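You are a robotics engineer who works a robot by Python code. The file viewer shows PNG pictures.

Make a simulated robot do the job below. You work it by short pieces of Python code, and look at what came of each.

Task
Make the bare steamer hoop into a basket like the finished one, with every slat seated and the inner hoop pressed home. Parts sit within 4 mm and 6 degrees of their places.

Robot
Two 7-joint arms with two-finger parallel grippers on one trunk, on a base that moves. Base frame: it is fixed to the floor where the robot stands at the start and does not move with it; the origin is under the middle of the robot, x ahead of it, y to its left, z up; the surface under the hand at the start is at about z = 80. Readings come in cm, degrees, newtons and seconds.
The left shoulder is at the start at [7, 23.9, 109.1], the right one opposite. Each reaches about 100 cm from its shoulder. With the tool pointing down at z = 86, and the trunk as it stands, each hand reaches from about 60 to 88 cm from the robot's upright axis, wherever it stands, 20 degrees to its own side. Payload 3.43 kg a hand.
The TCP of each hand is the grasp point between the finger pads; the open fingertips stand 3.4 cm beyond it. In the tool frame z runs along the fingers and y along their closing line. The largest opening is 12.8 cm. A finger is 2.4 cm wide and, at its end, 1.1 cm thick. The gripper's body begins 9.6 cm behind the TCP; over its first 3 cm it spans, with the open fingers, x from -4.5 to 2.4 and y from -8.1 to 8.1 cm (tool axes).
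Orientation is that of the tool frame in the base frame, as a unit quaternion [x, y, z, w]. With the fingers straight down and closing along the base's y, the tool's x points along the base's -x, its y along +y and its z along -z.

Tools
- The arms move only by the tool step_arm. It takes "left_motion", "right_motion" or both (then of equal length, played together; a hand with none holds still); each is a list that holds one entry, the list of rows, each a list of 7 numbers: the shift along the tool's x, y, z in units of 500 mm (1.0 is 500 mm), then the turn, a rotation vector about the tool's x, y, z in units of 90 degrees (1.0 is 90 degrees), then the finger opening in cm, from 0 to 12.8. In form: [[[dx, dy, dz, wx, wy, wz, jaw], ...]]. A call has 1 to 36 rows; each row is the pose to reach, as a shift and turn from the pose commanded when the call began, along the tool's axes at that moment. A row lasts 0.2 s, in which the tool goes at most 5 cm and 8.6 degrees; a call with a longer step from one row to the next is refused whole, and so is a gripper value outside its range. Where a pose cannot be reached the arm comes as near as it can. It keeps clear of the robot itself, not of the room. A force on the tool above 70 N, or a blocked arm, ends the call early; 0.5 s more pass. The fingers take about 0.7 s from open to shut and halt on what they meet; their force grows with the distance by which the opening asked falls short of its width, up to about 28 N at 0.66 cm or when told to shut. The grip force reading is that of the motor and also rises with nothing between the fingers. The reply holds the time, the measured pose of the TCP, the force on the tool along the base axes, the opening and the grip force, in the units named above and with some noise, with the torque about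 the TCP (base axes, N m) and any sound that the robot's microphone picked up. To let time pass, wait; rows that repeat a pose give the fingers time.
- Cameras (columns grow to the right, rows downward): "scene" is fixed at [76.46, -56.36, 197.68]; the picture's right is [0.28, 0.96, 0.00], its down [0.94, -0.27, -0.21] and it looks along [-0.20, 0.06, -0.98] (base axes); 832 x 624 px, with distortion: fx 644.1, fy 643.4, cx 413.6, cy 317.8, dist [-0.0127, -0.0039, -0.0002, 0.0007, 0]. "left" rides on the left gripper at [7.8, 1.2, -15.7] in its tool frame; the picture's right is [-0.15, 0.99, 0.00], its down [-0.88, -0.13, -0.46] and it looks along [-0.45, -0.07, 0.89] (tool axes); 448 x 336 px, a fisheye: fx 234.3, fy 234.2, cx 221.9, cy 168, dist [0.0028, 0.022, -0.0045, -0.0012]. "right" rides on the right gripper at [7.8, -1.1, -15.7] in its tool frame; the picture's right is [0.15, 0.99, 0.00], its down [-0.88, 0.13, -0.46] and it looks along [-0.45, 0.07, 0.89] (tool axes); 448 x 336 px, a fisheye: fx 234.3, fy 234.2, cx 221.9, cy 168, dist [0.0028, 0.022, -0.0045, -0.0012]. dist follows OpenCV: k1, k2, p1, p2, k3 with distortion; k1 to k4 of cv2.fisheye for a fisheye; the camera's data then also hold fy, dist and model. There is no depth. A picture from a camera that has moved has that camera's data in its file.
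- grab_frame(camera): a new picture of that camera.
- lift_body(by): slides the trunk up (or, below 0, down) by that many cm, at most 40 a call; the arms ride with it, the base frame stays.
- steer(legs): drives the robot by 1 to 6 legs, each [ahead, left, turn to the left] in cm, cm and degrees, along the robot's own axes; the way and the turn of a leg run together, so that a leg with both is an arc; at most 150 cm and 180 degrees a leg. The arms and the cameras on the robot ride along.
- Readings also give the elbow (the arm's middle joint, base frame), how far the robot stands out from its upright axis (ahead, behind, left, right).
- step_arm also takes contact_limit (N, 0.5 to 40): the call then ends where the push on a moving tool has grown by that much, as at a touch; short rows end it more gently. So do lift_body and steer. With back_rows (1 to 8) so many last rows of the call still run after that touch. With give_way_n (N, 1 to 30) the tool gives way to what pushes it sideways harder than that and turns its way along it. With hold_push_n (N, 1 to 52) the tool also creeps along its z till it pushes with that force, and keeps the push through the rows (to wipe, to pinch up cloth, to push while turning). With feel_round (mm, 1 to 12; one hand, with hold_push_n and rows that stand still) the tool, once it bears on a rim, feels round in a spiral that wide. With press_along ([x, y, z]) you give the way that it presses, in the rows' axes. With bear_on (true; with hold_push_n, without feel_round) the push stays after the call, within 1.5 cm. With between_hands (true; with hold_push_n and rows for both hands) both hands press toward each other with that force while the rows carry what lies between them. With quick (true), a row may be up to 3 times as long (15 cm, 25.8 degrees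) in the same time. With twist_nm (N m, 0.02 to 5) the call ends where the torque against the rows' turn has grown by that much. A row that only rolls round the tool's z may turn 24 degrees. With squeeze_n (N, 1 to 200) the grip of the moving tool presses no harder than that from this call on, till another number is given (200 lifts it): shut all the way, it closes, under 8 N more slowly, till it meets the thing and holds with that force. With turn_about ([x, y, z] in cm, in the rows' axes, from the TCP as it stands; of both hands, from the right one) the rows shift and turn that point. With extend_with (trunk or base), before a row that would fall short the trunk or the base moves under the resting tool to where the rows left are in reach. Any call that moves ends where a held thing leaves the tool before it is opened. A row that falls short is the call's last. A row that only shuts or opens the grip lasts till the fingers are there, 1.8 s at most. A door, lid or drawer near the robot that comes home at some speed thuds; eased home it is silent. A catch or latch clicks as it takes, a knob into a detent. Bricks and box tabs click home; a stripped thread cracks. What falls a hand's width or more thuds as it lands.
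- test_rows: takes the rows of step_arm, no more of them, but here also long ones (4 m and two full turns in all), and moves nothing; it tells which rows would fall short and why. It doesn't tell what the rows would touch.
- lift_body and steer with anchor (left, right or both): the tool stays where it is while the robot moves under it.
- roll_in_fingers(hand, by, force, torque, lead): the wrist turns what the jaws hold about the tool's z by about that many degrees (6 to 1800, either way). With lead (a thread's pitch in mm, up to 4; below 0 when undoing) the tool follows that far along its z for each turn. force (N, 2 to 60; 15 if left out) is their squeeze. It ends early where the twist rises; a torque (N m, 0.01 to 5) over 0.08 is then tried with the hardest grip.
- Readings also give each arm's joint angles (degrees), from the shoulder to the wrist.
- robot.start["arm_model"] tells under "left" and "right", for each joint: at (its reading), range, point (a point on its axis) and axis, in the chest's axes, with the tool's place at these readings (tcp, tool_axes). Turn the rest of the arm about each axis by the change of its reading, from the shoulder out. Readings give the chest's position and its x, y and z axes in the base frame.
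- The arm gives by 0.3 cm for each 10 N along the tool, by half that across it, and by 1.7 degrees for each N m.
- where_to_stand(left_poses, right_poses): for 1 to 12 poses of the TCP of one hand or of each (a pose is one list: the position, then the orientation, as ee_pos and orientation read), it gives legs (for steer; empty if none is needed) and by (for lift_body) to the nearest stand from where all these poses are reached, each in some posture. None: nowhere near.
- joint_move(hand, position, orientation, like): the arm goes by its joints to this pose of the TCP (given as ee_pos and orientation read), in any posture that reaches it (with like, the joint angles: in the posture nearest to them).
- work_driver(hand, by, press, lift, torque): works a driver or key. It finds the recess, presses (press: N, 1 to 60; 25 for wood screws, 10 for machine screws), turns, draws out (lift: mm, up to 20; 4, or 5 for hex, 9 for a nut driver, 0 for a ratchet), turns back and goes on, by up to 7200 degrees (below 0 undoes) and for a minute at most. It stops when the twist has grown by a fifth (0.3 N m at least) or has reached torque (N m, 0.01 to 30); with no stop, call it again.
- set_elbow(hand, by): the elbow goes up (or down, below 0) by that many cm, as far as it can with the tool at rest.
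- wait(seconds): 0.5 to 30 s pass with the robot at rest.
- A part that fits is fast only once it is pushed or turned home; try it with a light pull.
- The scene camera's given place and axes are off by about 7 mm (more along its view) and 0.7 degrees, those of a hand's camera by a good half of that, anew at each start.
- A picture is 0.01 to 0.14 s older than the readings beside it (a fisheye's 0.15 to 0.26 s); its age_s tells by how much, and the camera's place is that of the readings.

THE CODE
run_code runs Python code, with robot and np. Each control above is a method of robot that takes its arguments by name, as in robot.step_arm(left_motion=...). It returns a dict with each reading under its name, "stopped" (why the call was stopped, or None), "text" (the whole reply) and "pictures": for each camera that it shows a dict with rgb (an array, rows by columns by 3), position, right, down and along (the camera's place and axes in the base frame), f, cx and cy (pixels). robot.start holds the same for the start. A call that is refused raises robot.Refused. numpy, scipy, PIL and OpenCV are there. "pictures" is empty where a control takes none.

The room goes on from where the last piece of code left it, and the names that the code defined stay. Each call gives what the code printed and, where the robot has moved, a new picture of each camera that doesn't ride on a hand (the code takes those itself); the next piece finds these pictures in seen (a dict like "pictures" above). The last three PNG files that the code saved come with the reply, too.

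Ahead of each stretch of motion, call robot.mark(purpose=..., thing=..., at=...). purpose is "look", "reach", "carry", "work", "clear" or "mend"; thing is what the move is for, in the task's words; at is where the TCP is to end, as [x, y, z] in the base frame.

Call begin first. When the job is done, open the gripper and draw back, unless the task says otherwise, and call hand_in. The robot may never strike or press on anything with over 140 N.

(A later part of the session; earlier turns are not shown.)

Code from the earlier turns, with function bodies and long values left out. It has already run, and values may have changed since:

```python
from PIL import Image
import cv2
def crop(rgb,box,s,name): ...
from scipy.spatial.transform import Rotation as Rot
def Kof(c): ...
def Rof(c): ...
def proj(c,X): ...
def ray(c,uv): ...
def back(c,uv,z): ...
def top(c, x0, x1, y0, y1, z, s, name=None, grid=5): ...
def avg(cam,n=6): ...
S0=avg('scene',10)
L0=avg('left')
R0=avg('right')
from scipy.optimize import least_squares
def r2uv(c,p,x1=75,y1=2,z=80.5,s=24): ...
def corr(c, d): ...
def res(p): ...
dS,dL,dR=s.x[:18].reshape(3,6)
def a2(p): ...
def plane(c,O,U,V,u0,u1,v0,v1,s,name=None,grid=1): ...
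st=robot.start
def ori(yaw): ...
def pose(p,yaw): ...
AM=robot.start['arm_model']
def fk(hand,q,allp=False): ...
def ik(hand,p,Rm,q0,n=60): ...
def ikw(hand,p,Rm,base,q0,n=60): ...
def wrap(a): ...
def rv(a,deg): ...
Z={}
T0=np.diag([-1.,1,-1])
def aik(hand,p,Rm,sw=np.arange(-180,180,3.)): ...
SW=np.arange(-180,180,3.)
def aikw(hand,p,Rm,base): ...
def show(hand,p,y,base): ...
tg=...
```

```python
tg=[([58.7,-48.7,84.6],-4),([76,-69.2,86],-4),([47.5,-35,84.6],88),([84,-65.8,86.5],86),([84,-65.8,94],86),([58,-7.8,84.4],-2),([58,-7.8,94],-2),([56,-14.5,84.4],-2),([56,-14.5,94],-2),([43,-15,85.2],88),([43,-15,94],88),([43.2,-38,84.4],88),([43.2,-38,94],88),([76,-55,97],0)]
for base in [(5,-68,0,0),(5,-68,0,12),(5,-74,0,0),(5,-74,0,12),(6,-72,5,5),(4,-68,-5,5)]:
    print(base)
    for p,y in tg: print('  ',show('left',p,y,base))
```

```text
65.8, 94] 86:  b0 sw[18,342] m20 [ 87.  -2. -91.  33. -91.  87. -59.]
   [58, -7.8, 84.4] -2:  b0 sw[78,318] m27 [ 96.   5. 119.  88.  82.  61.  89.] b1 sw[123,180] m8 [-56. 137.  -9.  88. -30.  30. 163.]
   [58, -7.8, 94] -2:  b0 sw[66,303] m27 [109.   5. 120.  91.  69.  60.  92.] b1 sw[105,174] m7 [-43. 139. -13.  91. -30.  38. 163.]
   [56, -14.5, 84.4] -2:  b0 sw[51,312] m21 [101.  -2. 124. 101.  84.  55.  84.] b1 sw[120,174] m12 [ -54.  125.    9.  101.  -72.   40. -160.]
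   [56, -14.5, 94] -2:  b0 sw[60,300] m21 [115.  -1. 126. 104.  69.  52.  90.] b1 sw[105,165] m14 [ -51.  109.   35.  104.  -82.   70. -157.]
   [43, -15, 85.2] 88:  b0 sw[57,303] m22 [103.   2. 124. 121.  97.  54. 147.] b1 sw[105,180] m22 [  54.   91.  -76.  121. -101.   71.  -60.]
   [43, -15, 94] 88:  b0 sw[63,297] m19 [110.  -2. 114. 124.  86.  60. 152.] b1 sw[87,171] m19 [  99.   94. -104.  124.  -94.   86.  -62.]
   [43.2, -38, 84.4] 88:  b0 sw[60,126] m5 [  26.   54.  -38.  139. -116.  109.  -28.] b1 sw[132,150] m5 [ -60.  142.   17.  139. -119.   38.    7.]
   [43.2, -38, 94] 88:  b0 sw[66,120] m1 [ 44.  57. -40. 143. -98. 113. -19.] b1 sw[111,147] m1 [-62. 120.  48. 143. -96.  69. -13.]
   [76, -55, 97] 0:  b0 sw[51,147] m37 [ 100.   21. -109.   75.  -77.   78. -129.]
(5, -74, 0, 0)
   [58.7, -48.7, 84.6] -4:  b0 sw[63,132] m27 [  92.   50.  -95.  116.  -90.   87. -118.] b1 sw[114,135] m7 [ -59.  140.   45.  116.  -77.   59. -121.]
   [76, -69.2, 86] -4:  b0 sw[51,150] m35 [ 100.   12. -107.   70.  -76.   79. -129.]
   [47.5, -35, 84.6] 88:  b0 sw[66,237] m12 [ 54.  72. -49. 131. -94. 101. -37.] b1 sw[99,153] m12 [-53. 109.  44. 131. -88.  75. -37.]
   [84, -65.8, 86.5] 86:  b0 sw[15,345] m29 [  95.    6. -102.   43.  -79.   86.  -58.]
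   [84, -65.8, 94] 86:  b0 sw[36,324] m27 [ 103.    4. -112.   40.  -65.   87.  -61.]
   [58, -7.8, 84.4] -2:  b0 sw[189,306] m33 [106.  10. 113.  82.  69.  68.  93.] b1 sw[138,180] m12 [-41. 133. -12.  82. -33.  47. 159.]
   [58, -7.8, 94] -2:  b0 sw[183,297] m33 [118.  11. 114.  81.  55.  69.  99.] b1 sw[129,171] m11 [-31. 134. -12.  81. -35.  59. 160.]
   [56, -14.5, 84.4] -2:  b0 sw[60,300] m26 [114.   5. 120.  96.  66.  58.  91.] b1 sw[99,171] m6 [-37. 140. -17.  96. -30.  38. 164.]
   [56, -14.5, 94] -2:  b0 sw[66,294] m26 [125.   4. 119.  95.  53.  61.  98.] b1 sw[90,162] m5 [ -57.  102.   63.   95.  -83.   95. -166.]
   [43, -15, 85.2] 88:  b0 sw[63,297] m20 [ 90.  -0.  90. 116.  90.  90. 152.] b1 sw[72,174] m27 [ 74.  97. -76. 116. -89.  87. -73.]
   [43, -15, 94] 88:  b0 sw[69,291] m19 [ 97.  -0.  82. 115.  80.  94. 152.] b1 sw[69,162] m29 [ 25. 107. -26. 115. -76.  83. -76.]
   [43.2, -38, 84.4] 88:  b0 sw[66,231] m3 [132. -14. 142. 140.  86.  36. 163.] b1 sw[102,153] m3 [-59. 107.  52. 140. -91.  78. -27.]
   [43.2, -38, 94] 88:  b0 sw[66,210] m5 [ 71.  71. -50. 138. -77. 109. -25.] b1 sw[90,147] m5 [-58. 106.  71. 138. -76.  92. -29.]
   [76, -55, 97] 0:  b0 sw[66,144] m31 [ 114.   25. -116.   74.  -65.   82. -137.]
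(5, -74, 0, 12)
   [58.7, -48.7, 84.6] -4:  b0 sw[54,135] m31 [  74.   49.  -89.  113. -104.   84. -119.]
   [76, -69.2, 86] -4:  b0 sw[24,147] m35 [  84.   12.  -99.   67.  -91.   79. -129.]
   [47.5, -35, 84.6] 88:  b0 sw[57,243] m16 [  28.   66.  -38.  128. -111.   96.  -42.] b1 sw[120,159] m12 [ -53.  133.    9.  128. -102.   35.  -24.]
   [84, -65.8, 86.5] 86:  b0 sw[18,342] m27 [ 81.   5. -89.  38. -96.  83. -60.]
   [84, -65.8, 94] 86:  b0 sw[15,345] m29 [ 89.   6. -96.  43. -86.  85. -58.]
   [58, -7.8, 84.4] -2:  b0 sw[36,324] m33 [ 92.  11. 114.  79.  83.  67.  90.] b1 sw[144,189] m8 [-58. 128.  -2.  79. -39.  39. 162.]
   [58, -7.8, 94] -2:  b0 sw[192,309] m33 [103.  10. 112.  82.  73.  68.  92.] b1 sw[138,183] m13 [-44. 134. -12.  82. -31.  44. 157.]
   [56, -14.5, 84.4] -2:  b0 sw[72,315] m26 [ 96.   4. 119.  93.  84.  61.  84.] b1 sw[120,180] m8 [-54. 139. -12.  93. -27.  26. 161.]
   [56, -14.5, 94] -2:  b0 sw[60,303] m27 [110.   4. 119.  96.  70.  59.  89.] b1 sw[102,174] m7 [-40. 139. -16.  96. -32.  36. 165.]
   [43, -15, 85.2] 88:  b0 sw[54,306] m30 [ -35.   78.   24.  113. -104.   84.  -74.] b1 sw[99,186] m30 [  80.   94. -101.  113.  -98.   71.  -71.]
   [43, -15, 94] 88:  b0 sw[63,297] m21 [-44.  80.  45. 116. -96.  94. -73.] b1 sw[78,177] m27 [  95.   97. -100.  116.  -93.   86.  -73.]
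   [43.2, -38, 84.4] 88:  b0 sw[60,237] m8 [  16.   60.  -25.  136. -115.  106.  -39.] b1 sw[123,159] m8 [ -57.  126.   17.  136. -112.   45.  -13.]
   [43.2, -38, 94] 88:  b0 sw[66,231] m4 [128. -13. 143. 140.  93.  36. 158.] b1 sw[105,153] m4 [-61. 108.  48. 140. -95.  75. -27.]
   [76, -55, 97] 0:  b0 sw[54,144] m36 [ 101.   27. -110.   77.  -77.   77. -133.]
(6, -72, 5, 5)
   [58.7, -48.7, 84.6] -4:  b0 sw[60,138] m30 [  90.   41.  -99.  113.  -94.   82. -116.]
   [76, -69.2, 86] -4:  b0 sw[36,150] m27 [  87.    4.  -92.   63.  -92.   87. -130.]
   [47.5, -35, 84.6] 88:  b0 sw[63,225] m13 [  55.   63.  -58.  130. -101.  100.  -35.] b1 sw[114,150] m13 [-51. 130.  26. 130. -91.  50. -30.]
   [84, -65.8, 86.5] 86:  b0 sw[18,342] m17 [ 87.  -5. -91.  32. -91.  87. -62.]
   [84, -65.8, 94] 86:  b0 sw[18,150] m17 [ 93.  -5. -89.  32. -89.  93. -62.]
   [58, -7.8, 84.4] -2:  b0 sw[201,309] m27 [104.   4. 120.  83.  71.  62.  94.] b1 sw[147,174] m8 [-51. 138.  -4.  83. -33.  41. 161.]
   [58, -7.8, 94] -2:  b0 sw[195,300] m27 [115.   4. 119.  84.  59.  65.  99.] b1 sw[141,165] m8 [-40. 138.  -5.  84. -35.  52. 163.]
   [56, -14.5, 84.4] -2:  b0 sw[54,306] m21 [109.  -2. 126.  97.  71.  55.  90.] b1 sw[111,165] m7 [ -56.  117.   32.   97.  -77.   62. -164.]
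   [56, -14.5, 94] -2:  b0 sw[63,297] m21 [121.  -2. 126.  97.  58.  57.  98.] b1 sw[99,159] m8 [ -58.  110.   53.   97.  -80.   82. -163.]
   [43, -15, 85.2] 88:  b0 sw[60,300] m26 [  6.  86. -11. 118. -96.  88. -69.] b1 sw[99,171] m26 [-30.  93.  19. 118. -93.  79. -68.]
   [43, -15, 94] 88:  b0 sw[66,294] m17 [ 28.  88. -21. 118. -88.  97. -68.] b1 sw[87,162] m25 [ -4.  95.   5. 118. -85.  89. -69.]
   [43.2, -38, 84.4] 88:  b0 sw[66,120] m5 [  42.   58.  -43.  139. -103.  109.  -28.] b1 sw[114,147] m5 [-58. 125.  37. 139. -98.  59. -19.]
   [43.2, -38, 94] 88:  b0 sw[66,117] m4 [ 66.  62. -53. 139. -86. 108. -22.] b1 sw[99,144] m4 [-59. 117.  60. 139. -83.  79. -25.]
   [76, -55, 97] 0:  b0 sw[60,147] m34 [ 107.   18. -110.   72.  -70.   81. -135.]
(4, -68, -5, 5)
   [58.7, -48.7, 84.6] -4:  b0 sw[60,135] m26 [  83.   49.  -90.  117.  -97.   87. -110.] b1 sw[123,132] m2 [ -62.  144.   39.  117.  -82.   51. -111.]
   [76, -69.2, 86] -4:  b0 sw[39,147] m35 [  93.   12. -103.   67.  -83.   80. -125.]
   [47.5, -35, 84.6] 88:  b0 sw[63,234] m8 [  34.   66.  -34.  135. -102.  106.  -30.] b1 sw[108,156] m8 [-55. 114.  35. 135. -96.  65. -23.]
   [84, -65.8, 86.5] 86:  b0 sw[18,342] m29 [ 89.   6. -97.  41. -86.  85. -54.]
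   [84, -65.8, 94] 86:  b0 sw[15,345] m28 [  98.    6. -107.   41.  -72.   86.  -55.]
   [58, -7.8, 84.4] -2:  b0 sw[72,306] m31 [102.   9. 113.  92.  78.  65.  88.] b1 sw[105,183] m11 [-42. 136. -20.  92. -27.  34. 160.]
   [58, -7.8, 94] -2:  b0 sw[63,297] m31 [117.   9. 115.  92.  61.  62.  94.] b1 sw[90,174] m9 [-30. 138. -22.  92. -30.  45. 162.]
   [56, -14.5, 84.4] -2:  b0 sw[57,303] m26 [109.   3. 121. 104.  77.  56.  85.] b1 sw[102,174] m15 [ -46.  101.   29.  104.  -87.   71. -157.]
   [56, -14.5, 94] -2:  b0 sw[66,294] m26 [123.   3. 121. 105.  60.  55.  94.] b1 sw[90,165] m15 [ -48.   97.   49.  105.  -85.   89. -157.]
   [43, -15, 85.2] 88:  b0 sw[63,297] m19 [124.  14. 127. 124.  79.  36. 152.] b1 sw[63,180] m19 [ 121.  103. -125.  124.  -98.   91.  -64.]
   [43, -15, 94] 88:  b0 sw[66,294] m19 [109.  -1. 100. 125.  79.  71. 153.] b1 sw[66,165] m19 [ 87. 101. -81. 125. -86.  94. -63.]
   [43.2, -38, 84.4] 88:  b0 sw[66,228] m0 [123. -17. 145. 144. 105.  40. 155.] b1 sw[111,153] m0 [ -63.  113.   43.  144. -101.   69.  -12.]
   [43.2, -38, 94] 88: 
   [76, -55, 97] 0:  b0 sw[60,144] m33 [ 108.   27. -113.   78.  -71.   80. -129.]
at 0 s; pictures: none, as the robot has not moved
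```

```python
robot.mark(purpose="reach",thing="the bare steamer hoop and its parts",at=[45.3,-75.8,106.8])
r=robot.steer(legs=[[0,-34,8]]); print(r['text'])
FR={}
def snap(tag,cams=('scene','right'),n=6):
    for cam in cams:
        fr=[robot.grab_frame(camera=cam) for i in range(n)]
        ps=[f['pictures'][cam] for f in fr]
        c=dict(ps[-1]); c['rgb']=np.mean([f['rgb'].astype(np.float32) for f in ps],0).round().astype(np.uint8)
        for k in ['position','right','down','along']: c[k]=np.mean([f[k] for f in ps],0)
        c['cam']=cam; FR[cam[0].upper()+tag]=c
    return fr[-1]
for k,c,cam in (('S0',S0,'scene'),('L0',L0,'left'),('R0',R0,'right')): c['cam']=cam; FR[k]=c
g=snap('1',('scene','left','right'),8); print(g['text']); print(g.keys())
crop(FR['L1']['rgb'],(0,0,448,336),2.5,'b.png')
crop(FR['R1']['rgb'],(0,0,448,336),2.5,'c.png')
```

```text
time_s: 2.4
left_ee_pos: [54.53, -35.48, 109.67]
left_orientation: [-0.072, 0.997, 0.0, -0.001]
left_wrist_force: [0.4, 0.4, -0.4]
left_moment: [-0.08, -0.01, 0.01]
left_finger_gap: 12.82
left_grasp_force: 0.1
left_joint angles: [105.9, 2.0, -71.9, 87.0, -74.3, 108.7, -89.7]
left_elbow: [46.44, -4.7, 121.57]
right_ee_pos: [45.8, -75.01, 106.74]
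right_orientation: [-0.072, 0.997, -0.001, 0.0]
right_wrist_force: [-0.2, -0.5, 0.3]
right_moment: [-0.05, -0.04, -0.02]
right_finger_gap: 12.8
right_grasp_force: 0.0
right_joint angles: [9.5, 111.2, 11.6, 122.3, -60.7, 95.9, -145.8]
right_elbow: [18.96, -95.25, 125.43]
trunk travel left (down, up): [-57.1, 36.9]
robot x, y, heading: [2.2, -33.78, 8.1]
stands out: [57.9, 29.9, 30.8, 72.3]
chest position: [2.8, -33.41, 109.05]
chest axes: [[0.9899, 0.1416, -0.0031], [-0.1416, 0.9899, 0.0008], [0.0032, -0.0003, 1.0]]
taken
dict_keys(['stopped', 'text', 'taken', 'pictures'])
at 2 s; pictures: scene, b.png, c.png
```

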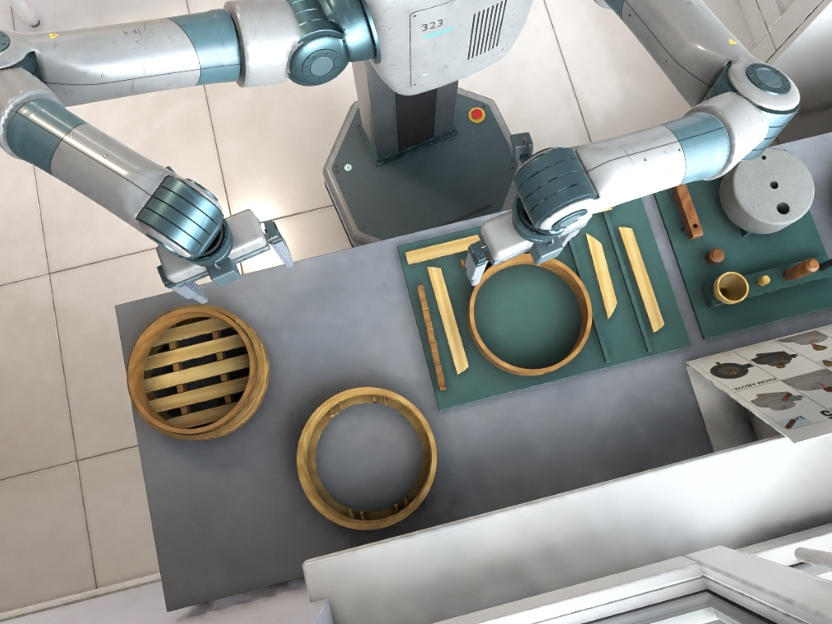

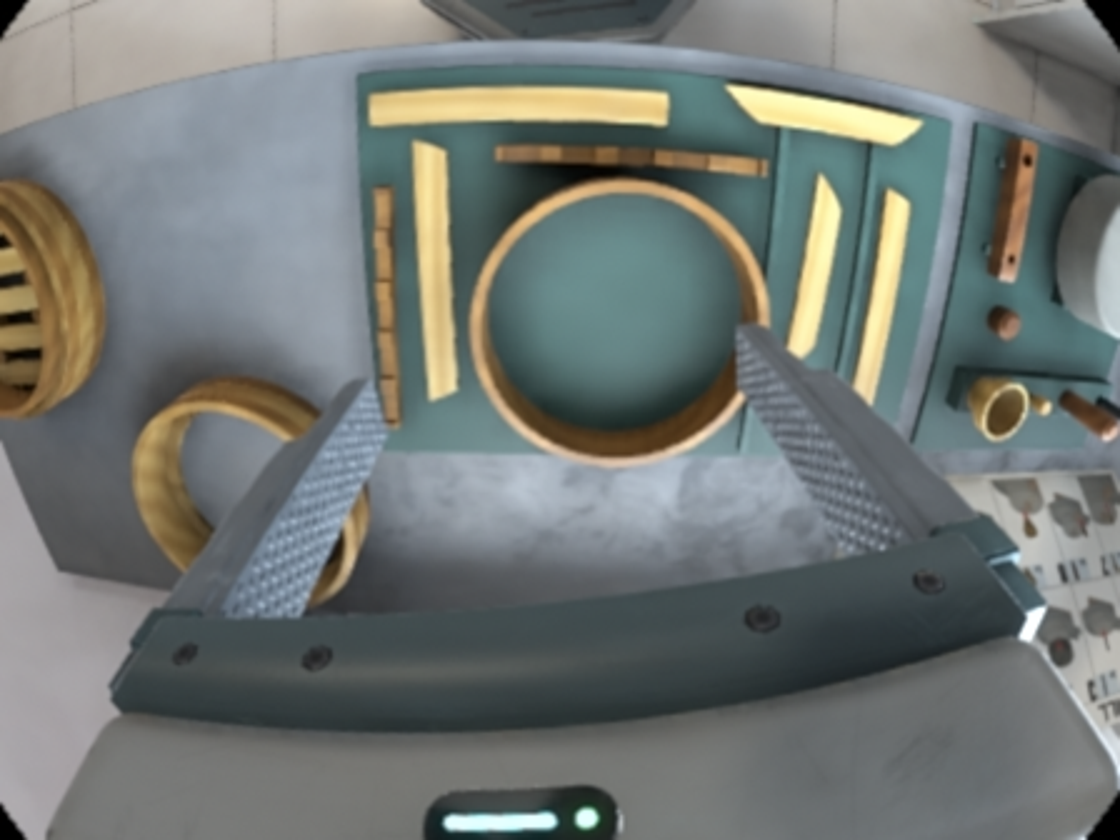

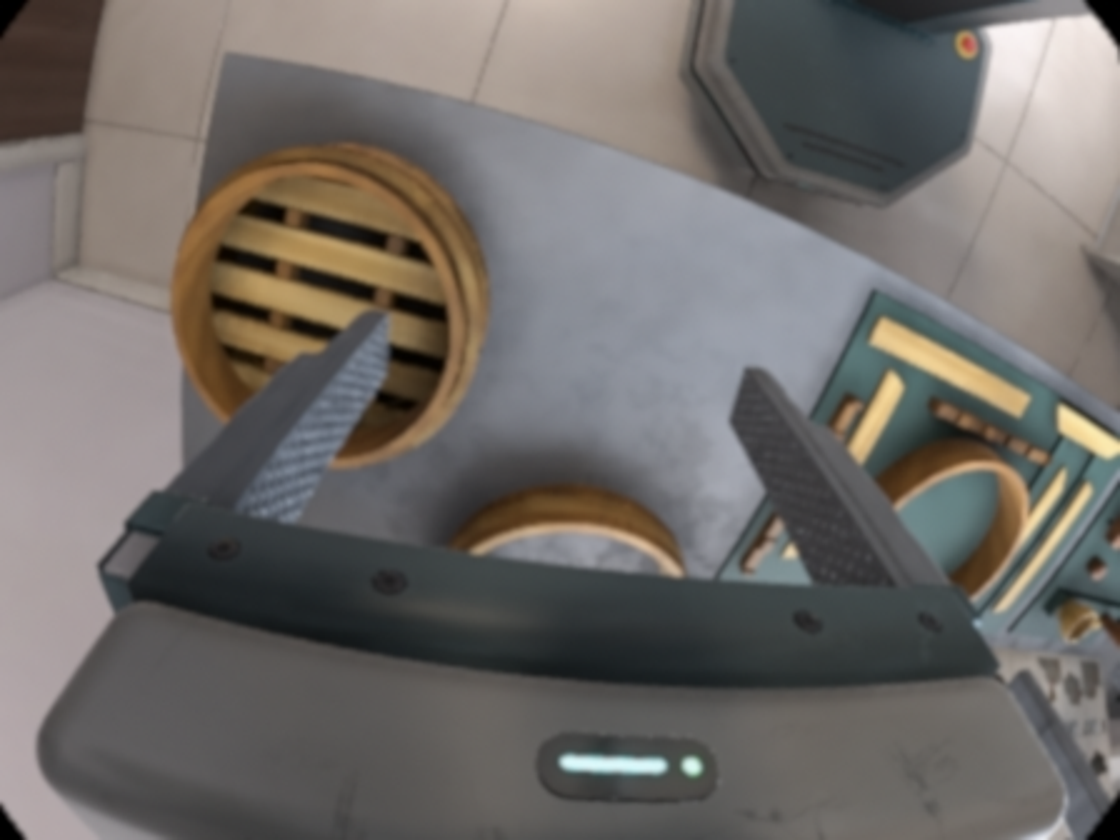

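```python
from scipy.ndimage import map_coordinates, gaussian_filter, gaussian_filter1d
CAMT={'left':(np.array([7.8,1.2,-15.7]),None),'right':(np.array([7.8,-1.1,-15.7]),None)}
# nominal camera mount from the start readings
for h in ('left','right'):
    c=st['pictures'][h]; Rt=Rot.from_quat(st[h+'_orientation']).as_matrix()
    CAMT[h]=(Rt.T@(c['position']-np.array(st[h+'_ee_pos'])),Rof(c)@Rt); print(h,CAMT[h][0]); 
    with np.printoptions(precision=4): print(CAMT[h][1])
for h,k in (('left','L1'),('right','R1')):
    c=FR[k]; Rt=Rot.from_quat(r[h+'_orientation']).as_matrix()
    with np.printoptions(precision=4): print(Rt.T@(c['position']-np.array(r[h+'_ee_pos'])),'\n',Rof(c)@Rt)
with np.printoptions(precision=4):
    for i in range(4):
        c=robot.grab_frame(camera='right')['pictures']['right']; print(c['position'],c['along'],c['right'])
top(corr(FR['L1'],dL),35,92,-80,2,81.5,16,'a.png',5)
top(corr(FR['R1'],dR),35,92,-105,-20,81.5,16,'b.png',5)
```

```text
left [  7.69   1.23 -15.66]
[[-0.1468  0.9892 -0.0006]
 [-0.8797 -0.1308 -0.4571]
 [-0.4523 -0.0666  0.8894]]
right [  7.7   -1.01 -15.64]
[[ 0.1453  0.9894  0.0025]
 [-0.8801  0.1304 -0.4565]
 [-0.452   0.0641  0.8897]]
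[  7.6145   1.2245 -15.7347] 
 [[-0.1474  0.9891  0.0017]
 [-0.8807 -0.1305 -0.4553]
 [-0.4501 -0.0686  0.8903]]
[  7.9742  -1.2788 -15.7063] 
 [[ 0.146   0.9893 -0.0029]
 [-0.8819  0.1288 -0.4534]
 [-0.4482  0.0688  0.8913]]
[ 38.09 -77.39 122.45] [ 0.4338  0.1307 -0.8914] [-0.2866  0.958   0.001 ]
[ 38.09 -77.39 122.45] [ 0.4338  0.1307 -0.8914] [-0.2866  0.958   0.001 ]
[ 38.09 -77.39 122.45] [ 0.4338  0.1307 -0.8914] [-0.2866  0.958   0.001 ]
[ 38.09 -77.39 122.45] [ 0.4338  0.1307 -0.8914] [-0.2866  0.958   0.001 ]
at 2 s; pictures: a.png, b.png
```

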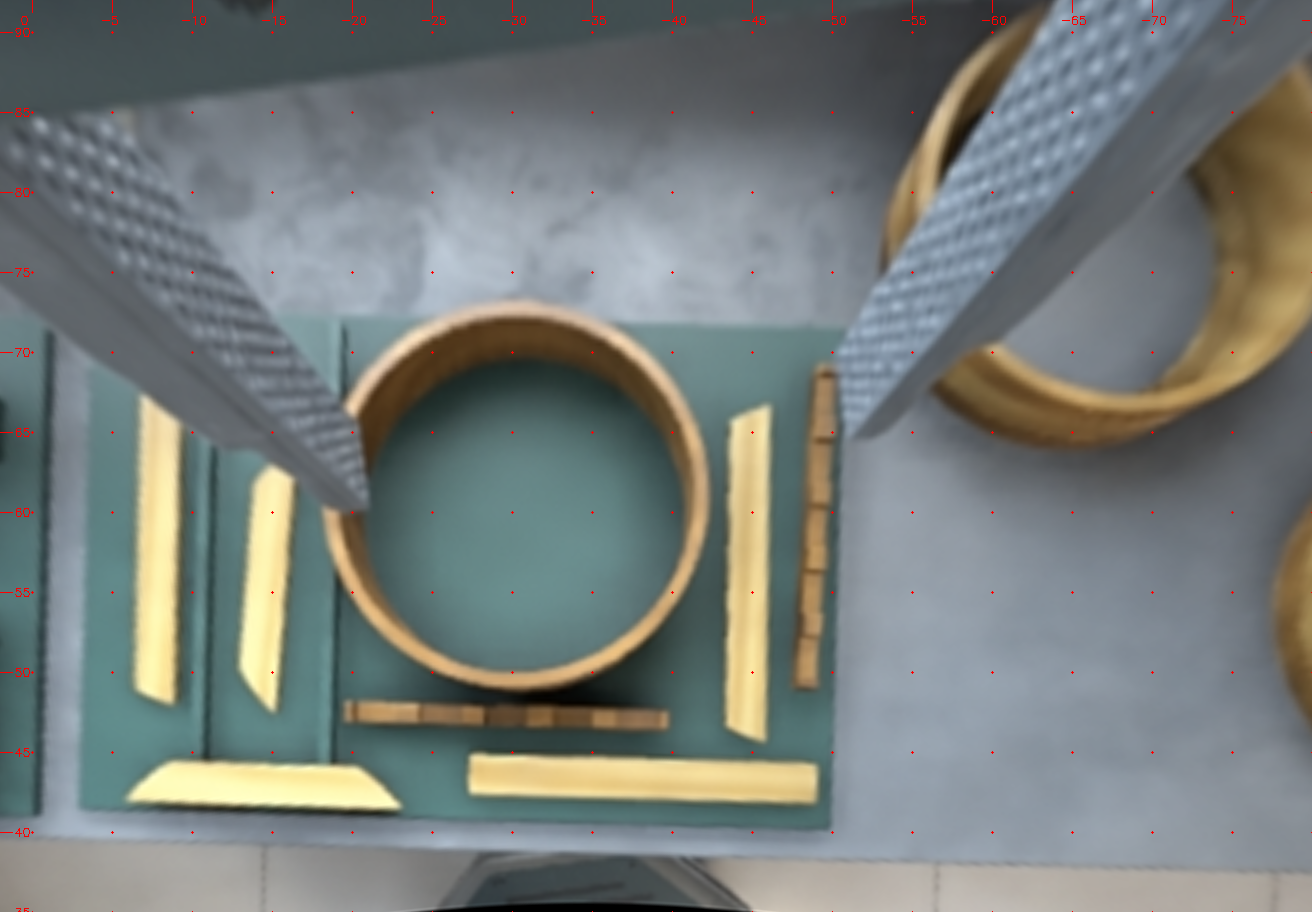

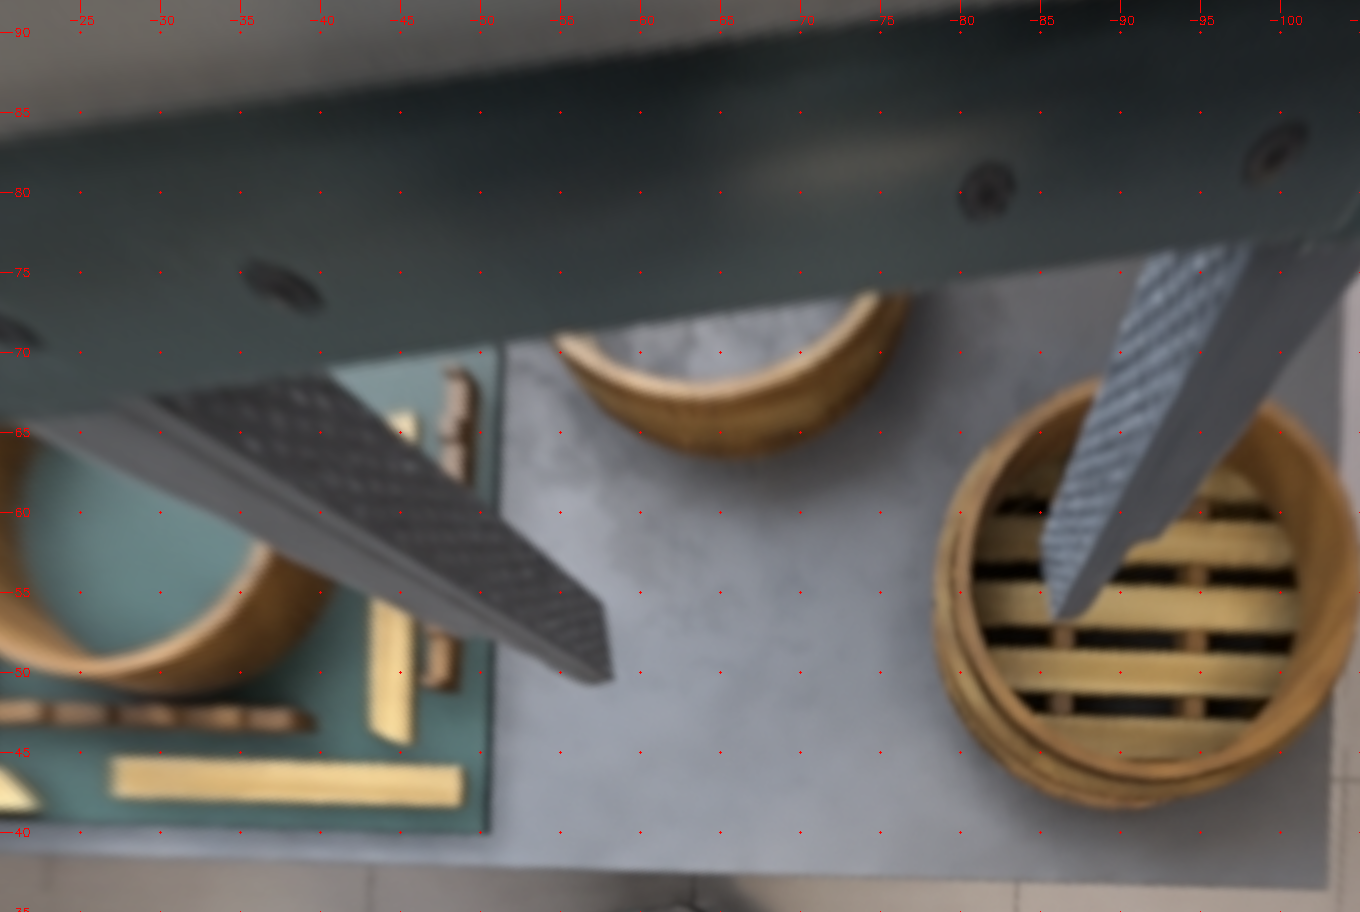

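```python
def orth(R):
    u,s,vt=np.linalg.svd(np.array(R,float)); return u@vt
CAMT={'right':(np.array([7.77,-1.08,-15.68]),orth([[0.1462,0.9893,0],[-0.8805,0.1301,-0.4558],[-0.4509,0.0666,0.8901]])),
      'left':(np.array([7.77,1.2,-15.68]),orth([[-0.1468,0.9892,0],[-0.8805,-0.1306,-0.4558],[-0.4509,-0.0669,0.8901]]))}
def toolof(c):
    t,M=CAMT[c['cam']]; Rt=Rof(c).T@M; return c['position']-Rt@t,Rt
for k in ('L0','L1','R0','R1'): FR[k]['gap']=12.8
PR={}; SG={}
def par(sig=None,**kw):
    for k,v in kw.items():
        PR[k]=float(v); SG[k]=(float(v),sig if sig else 3.0)
for n,d,sg in (('scene',dS,[.5,.5,.9,.5,.5,.5]),('left',dL,[.3]*6),('right',dR,[.3]*6)):
    for i in range(6): PR[n+str(i)]=d[i]; SG[n+str(i)]=(0,sg[i])
    par(0.3,**{n+'_b':0.0})
par(zm=80.85,mx=56.5,my=-26.65,ma=-1.7,mL=15.8,mW=23.8); par(0.1,mt=0.4); par(0.2,st=0.6)
par(sw=1.25,l0=10.8,l1a=10.5,l1b=9.5,l2a=8.45,l2b=5.85)
# slat frame: u along the slat, v across; the long side is at -v
par(Ax=58.42,Ay=-7.88,Aa=-1.4,Bx=55.9,By=-14.62,Ba=-4.7,Ex=56.0,Ey=-44.67,Ea=-0.85,Cx=43.03,Cy=-14.83,Ca=-92.0,Dx=43.25,Dy=-38.07,Da=-91.8,Cz=0.8)
par(Fx=58.8,Fy=-48.75,Fa=-4.2,Gx=47.3,Gy=-29.65,Ga=-91.8,bl=9.85,bw=0.6,bh=1.0,bH=1.6)
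par(Ix=59.7,Iy=-30.65,Ir=10.15,IR=10.9,IH=4.5)
par(Ox=76.0,Oy=-65.1,Or=9.35,OR=11.8,OH=6.0,Oi=11.0,Ol=1.5)
par(Kx=54.0,Ky=-90.2,KH=7.6,Ka=-1.7,pitch=3.95,Ks=3.1)
par(tN=17.8,tR=77.5,tF=37.3)
def cc(c,P): return corr(c,[P[c['cam']+str(i)] for i in range(6)])
def R2(a): a=np.radians(a); return np.array([[np.cos(a),-np.sin(a)],[np.sin(a),np.cos(a)]])
def poly(n,P):
    if n=='m': L=P['mL'];W=P['mW']; q=[(-L,-W),(L,-W),(L,W),(-L,W)]; z=(P['zm']-P['mt'],P['zm'])
    elif n in 'FG': L=P['bl'];W=P['bw']; q=[(-L,-W),(L,-W),(L,W),(-L,W)]; z=(P['zm'],P['zm']+P['bh'])
    else:
        a,b={'D':(P['l0'],P['l0']),'A':(P['l1a'],P['l1b']),'E':(P['l1a'],P['l1b'])}.get(n,(P['l2a'],P['l2b'])); W=P['sw']
        q=[(-a,-W),(a,-W),(b,W),(-b,W)]; z0=P['zm']+(P['Cz'] if n=='C' else 0); z=(z0,z0+P['st'])
    return np.array(q)@R2(P[n+'a']).T+[P[n+'x'],P[n+'y']],z
def prism(q,z,C,ts,ztop=None):
    X=[];N=[];T=[]
    for i in range(len(q)):
        t=ts[i]
        if len(t)==0: continue
        a,b=q[i],q[(i+1)%len(q)]; d=(b-a)/np.linalg.norm(b-a); n=np.array([d[1],-d[0]])
        p=a+t[:,None]*(b-a); zz=z[0] if (C[:2]-a)@n>0 else (z[1] if ztop is None else ztop[i])
        X.append(np.c_[p,np.zeros(len(t))+zz]); N.append(np.tile([*n,0],(len(t),1))); T.append(np.tile([*d,0],(len(t),1)))
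    return np.vstack(X),np.vstack(N),np.vstack(T)
def ring(x,y,R,z0,z1,C,sgn,n=72):
    a=np.arange(n)*2*np.pi/n; u=np.c_[np.cos(a),np.sin(a)]; p=np.array([x,y])+R*u; N=sgn*u
    zz=np.where(((C[:2]-p)*N).sum(1)>0,z0,z1)
    return np.c_[p,zz],np.c_[N,np.zeros(n)],np.c_[-u[:,1],u[:,0],np.zeros(n)]
ls=np.linspace
def edge(n,P,C,c=None):
    zt=P['zm']-P['mt']
    if n in EXTRA: return EXTRA[n](P,C,c)
    if n=='m': q,z=poly(n,P); return prism(q,z,C,[ls(.05,.95,14),ls(.04,.96,20)]*2)
    if n=='t':
        q=np.array([(-P['tN'],-P['tR']),(P['tF'],-P['tR']),(P['tF'],-25),(-P['tN'],-25)])@R2(P['ma']).T+[P['mx'],P['my']]
        return prism(q,(zt,zt),C,[np.r_[ls(.02,.08,3),ls(.55,.8,6)],[],[],ls(.25,.97,14)])
    if n in 'ABCDE': q,z=poly(n,P); return prism(q,z,C,[ls(.12,.88,12),ls(.35,.65,3)]*2)
    if n in 'FG':
        q,z=poly(n,P); u=np.array([-8.2,-7.6,-4.3,-3.7,-.3,.3,3.7,4.3,7.6,8.2]); t=(u+9.85)/19.7
        return prism(q,z,C,[t,ls(.45,.55,2)]*2,[z[1],P['zm']+P['bH']]*2)
    if n=='Io': return ring(P['Ix'],P['Iy'],P['IR'],P['zm'],P['zm']+P['IH'],C,1)
    if n=='Ii': return ring(P['Ix'],P['Iy'],P['Ir'],P['zm'],P['zm']+P['IH'],C,-1)
    if n=='Oo': return ring(P['Ox'],P['Oy'],P['OR'],zt,zt+P['OH'],C,1)
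    if n=='Ol': return ring(P['Ox'],P['Oy'],P['Or'],zt,zt+P['Ol'],C,-1)
    if n=='Oi': return ring(P['Ox'],P['Oy'],P['Oi'],zt+P['OH'],zt+P['OH'],C,-1)
    if n=='Ko': return ring(P['Kx'],P['Ky'],P['OR'],zt,zt+P['OH'],C,1)
    if n=='Kt': return ring(P['Kx'],P['Ky'],P['IR'],zt+P['KH'],zt+P['KH'],C,1)
    if n=='Ki': return ring(P['Kx'],P['Ky'],P['Ir'],zt+P['KH'],zt+P['KH'],C,-1,180)
    if n=='Ks':
        o=[]
        for k in range(-2,3):
            q=np.array([(k*P['pitch']+a*P['sw'],b*2.2) for a,b in ((-1,-1),(1,-1),(1,1),(-1,1))])@R2(P['Ka']).T+[P['Kx'],P['Ky']]
            o.append(prism(q,(zt+P['Ks']-P['st']*.5,zt+P['Ks']),C,[[],ls(0,1,5) if k<2 else [],[],ls(0,1,5) if k>-2 else []]))
        return [np.vstack(a) for a in zip(*o)]
EXTRA={}
def hitring(X,C,x,y,r0,r1,z0,z1):
    h=np.zeros(len(X),bool)
    for z in ls(z0,z1,25):
        t=(z-X[:,2])/(C[2]-X[:,2]); p=X[:,:2]+t[:,None]*(C[:2]-X[:,:2]); rr=np.hypot(p[:,0]-x,p[:,1]-y)
        h|=(rr>r0)&(rr<r1)
    return h
def hitbox(X,C,lo,hi):
    d=X-C; d=np.where(abs(d)<1e-9,1e-9,d); t0=(np.array(lo)-C)/d; t1=(np.array(hi)-C)/d
    return np.minimum(t0,t1).max(1)<np.minimum(np.maximum(t0,t1).min(1),1e9)
def visible(n,c,X,N,C,P):
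    zt=P['zm']-P['mt']; v=np.ones(len(X),bool); Y=X+0.55*N
    if c.get('Iat',True) and n[0]!='I': v&=~hitring(X,C,P['Ix'],P['Iy'],P['Ir']-.6,P['IR']+.6,P['zm'],P['zm']+P['IH'])
    if n[0]!='O' and n not in EXTRA: v&=~hitring(X,C,P['Ox'],P['Oy'],0,P['OR']+.6,zt,zt+P['OH'])
    if n[0]!='K': v&=~hitring(X,C,P['Kx'],P['Ky'],0,P['OR']+.8,zt,zt+P['KH'])
    if n=='Ol': v&=~hitring(X,C,P['Ox'],P['Oy'],P['Oi']-.3,P['OR'],zt+3,zt+P['OH'])
    if n=='Oi':
        v&=((C-X)*N).sum(1)<0
        v&=~hitring(X,C,P['Ox'],P['Oy'],P['Or']-.3,P['OR'],zt,zt+P['Ol']+.4)
    if n=='Ko':
        v&=~hitring(X,C,P['Kx'],P['Ky'],0,P['IR']+.2,zt+P['KH']-.1,zt+P['KH'])
    if n=='Kt': v&=~hitring(X,C,P['Kx'],P['Ky'],0,P['OR']+.1,zt,zt+P['OH'])
    if n=='Ks': v&=~hitring(X,C,P['Kx'],P['Ky'],P['Ir']-.7,P['OR'],zt+3.3,zt+P['KH'])
    if n=='Ki':
        v&=((C-X)*N).sum(1)<0
        for z in (zt+P['Ks'],zt+P['Ks']-P['st']):
            t=(z-Y[:,2])/(C[2]-Y[:,2]); p=(Y[:,:2]+t[:,None]*(C[:2]-Y[:,:2])-[P['Kx'],P['Ky']])@R2(P['Ka'])
            v&=(abs((p[:,0]%P['pitch'])-P['pitch']/2)<0.4)&(abs(p[:,1])>5.5)
    if c['cam']!='scene':
        p,Rt=toolof(c); Xt=(X-p)@Rt; Ct=(C-p)@Rt; g=c['gap']/2; m=0.45
        v&=~hitbox(Xt,Ct,[-1.2-m,g-m,-10],[1.2+m,g+1.6+m,3.4+m])
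        v&=~hitbox(Xt,Ct,[-1.2-m,-g-1.6-m,-10],[1.2+m,-g+m,3.4+m])
        v&=~hitbox(Xt,Ct,[-5,-max(7,g+2),-16],[2.6,max(7,g+2),-9.3])
    return v
def feat(c,kind):
    key='_f'+kind
    if key not in c:
        a=c['rgb'].astype(float)
        c[key]={'c':a[...,0]-a[...,2],'l':a.mean(2),'m':a[...,1]-a[...,0],'d':-a.mean(2),'r':a[...,0]}[kind]
    return c[key]
KIND={'m':'m','t':'d','Ks':'r','Ki':'r'}; VIS={}
def measure(key,n,P,rng=3.0,thr=3.0):
    c=FR[key]; k=cc(c,P); C=k['position']; X,N,T=edge(n,P,C,c)
    uv=proj(k,X); tt=proj(k,X+.05*T)-uv; tt/=np.linalg.norm(tt,axis=1,keepdims=True); nn=np.c_[tt[:,1],-tt[:,0]]
    nn*=np.sign(((proj(k,X+.05*N)-uv)*nn).sum(1))[:,None]
    H,W=c['rgb'].shape[:2]
    v=(VIS[n] if n in VIS else visible)(n,c,X,N,C,P)&(uv[:,0]>6)&(uv[:,0]<W-7)&(uv[:,1]>6)&(uv[:,1]<H-7)
    for b in c.get('mask',[]): v&=~((uv[:,0]>b[0])&(uv[:,0]<b[2])&(uv[:,1]>b[1])&(uv[:,1]<b[3]))
    s=np.arange(-rng-2,rng+2.01,.1); pts=uv[:,None]+s[None,:,None]*nn[:,None]
    f=feat(c,KIND.get(n,'c'))
    pr=sum(map_coordinates(f,[pts[...,1]+o*tt[:,1:2],pts[...,0]+o*tt[:,0:1]],order=1,mode='nearest') for o in (-1,0,1))/3
    gr=-gaussian_filter1d(pr,7,axis=1,order=1)*10; gr[:,abs(s)>rng]=-1e9
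    j=gr.argmax(1); v&=(abs(s[j])<rng-.15)&(gr.max(1)>thr)
    return dict(key=key,n=n,idx=np.where(v)[0],uv=(uv+s[j][:,None]*nn)[v],nn=nn[v],C=C)
NOB=('m','t')
def resid(M,P):
    ks={}; out=[]
    for m in M:
        c=FR[m['key']]
        if m['key'] not in ks: ks[m['key']]=cc(c,P)
        X=edge(m['n'],P,m['C'],c)[0][m['idx']]
        out.append(((proj(ks[m['key']],X)-m['uv'])*m['nn']).sum(1)+(0 if m['n'] in NOB else P[c['cam']+'_b']))
    return out
PTS=[]
def fit(views,free,rngs=(4,2.5),sig=0.5,verbose=True,pts=True):
    global LASTM
    for rng in rngs:
        M=[measure(k,n,PR,rng) for k,ns in views.items() for n in ns]; M=[m for m in M if len(m['idx'])]
        def f(x):
            P=dict(PR); P.update(zip(free,x)); r=np.concatenate(resid(M,P))/sig
            r=np.sign(r)*np.sqrt(2*(np.sqrt(1+(1.5*r)**2)-1))/1.5
            return np.concatenate([r,[(P[k]-SG[k][0])/SG[k][1] for k in free]]+([g(P) for g in PTS] if pts else []))
        s=least_squares(f,[PR[k] for k in free],max_nfev=8,diff_step=None,x_scale=1.0); PR.update(zip(free,s.x))
    LASTM=M; sd=np.sqrt(np.diag(np.linalg.inv(s.jac.T@s.jac)))
    if verbose:
        print('  '.join('%s=%.2f(%.2f)'%(k,PR[k],e) for k,e in zip(free,sd)))
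        rs=resid(M,PR)
        for k in views: print(k,' '.join('%s:%d/%.2f'%(m['n'],len(x),np.sqrt(np.mean(x**2))) for m,x in zip(M,rs) if m['key']==k))
def draw(key,ns,box,s,name,meas=True):
    c=FR[key]; k=cc(c,PR); im=np.array(Image.fromarray(c['rgb']).crop(box).resize((int((box[2]-box[0])*s),int((box[3]-box[1])*s)),Image.BICUBIC))
    f=lambda p:tuple(int(v) for v in np.round((p-box[:2]+.5)*s-.5))
    for n in ns:
        for p in proj(k,edge(n,PR,k['position'],c)[0]): cv2.circle(im,f(p),1,(255,0,0),-1)
        if meas:
            for p in measure(key,n,PR,2.5)['uv']: cv2.circle(im,f(p),2,(0,0,255),1)
    Image.fromarray(im).save(name)
FR['S0']['mask']=[(615,150,680,222)]
ALL=['m','t','A','B','C','D','E','F','G','Io','Ii','Oo','Ol','Oi','Ko','Kt','Ki','Ks']
V={k:list(ALL) for k in ('S0','L0','L1','R0','R1')}; V['R0'].remove('t')
import time; t0=time.time()
fit(V,list(PR)); print(time.time()-t0)
draw('S0',ALL,(110,180,700,545),2.4,'a.png'); draw('L1',ALL,(0,0,448,260),3,'b.png'); draw('R1',ALL,(0,0,448,260),3,'c.png')
```

```text
scene0=0.05(0.20)  scene1=0.33(0.25)  scene2=0.01(0.21)  scene3=-0.80(0.10)  scene4=-0.38(0.07)  scene5=-0.26(0.06)  scene_b=0.01(0.11)  left0=0.13(0.18)  left1=-0.30(0.20)  left2=0.10(0.20)  left3=0.07(0.08)  left4=-0.18(0.04)  left5=0.23(0.06)  left_b=0.19(0.09)  right0=-0.04(0.20)  right1=0.21(0.22)  right2=-0.24(0.20)  right3=-0.41(0.12)  right4=-0.01(0.05)  right5=-0.21(0.06)  right_b=0.19(0.09)  zm=81.24(0.22)  mx=56.73(0.18)  my=-26.71(0.17)  ma=-1.63(0.07)  mL=15.84(0.02)  mW=23.74(0.03)  mt=0.50(0.04)  st=0.33(0.04)  sw=1.23(0.02)  l0=10.85(0.03)  l1a=10.56(0.09)  l1b=9.62(0.08)  l2a=8.68(0.12)  l2b=6.07(0.12)  Ax=58.57(0.18)  Ay=-7.87(0.17)  Aa=-1.42(0.17)  Bx=56.04(0.19)  By=-14.63(0.17)  Ba=-4.71(0.21)  Ex=56.18(0.19)  Ey=-44.70(0.18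)  Ea=-0.85(0.16)  Cx=43.10(0.19)  Cy=-14.86(0.19)  Ca=-91.93(0.19)  Dx=43.40(0.20)  Dy=-38.13(0.19)  Da=-91.52(0.14)  Cz=0.85(0.06)  Fx=58.79(0.19)  Fy=-48.71(0.17)  Fa=-3.74(0.17)  Gx=47.34(0.19)  Gy=-29.79(0.18)  Ga=-91.65(0.14)  bl=9.73(0.03)  bw=0.57(0.02)  bh=1.12(0.07)  bH=1.70(0.12)  Ix=59.85(0.18)  Iy=-30.70(0.17)  Ir=10.12(0.02)  IR=10.84(0.02)  IH=4.46(0.04)  Ox=76.19(0.17)  Oy=-65.24(0.16)  Or=9.50(0.02)  OR=11.88(0.02)  OH=5.27(0.06)  Oi=10.93(0.06)  Ol=0.75(2.67)  Kx=53.78(0.20)  Ky=-90.33(0.20)  KH=6.93(0.07)  Ka=-1.86(0.43)  pitch=3.98(0.01)  Ks=2.47(0.06)  tN=17.97(0.05)  tR=77.62(0.10)  tF=37.29(3.00)
S0 m:56/0.19 t:23/0.21 A:30/0.22 B:30/0.17 C:27/0.18 D:30/0.22 E:30/0.14 F:24/0.21 G:20/0.51 Io:71/0.34 Ii:69/0.44 Oo:72/0.17 Ol:72/0.16 Ko:72/0.23 Ki:8/0.44 Ks:40/0.14
L0 m:39/0.66 A:30/0.10 B:30/0.11 C:30/0.26 D:30/0.15 E:21/0.20 F:24/0.34 G:24/0.17 Io:45/0.47 Ii:55/0.56 Oo:37/0.38 Ol:18/0.40 Oi:14/0.39
L1 m:39/0.38 t:10/0.16 A:24/0.16 B:24/0.17 C:30/0.31 D:30/0.22 E:30/0.19 F:19/0.36 G:24/0.33 Io:62/0.41 Ii:64/0.22 Oo:34/0.56 Ol:17/0.23 Oi:6/0.16 Ko:36/0.34 Ks:14/0.40
R0 m:27/0.44 A:10/0.26 B:5/0.32 C:30/0.42 D:21/0.50 E:21/0.26 F:14/0.32 G:7/0.52 Io:16/0.55 Ii:13/0.15 Ko:21/0.20 Kt:4/0.12 Ks:29/0.20
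R1 m:21/0.43 t:14/0.71 A:22/0.09 B:15/0.22 C:23/0.40 D:30/0.26 E:10/0.59 F:4/0.68 G:24/0.38 Io:26/0.59 Ii:28/0.24 Oo:20/0.45 Ko:47/0.49 Kt:7/0.22 Ki:6/0.16 Ks:17/0.26
25.11537218093872
at 2 s; pictures: a.png, b.png, c.png
```

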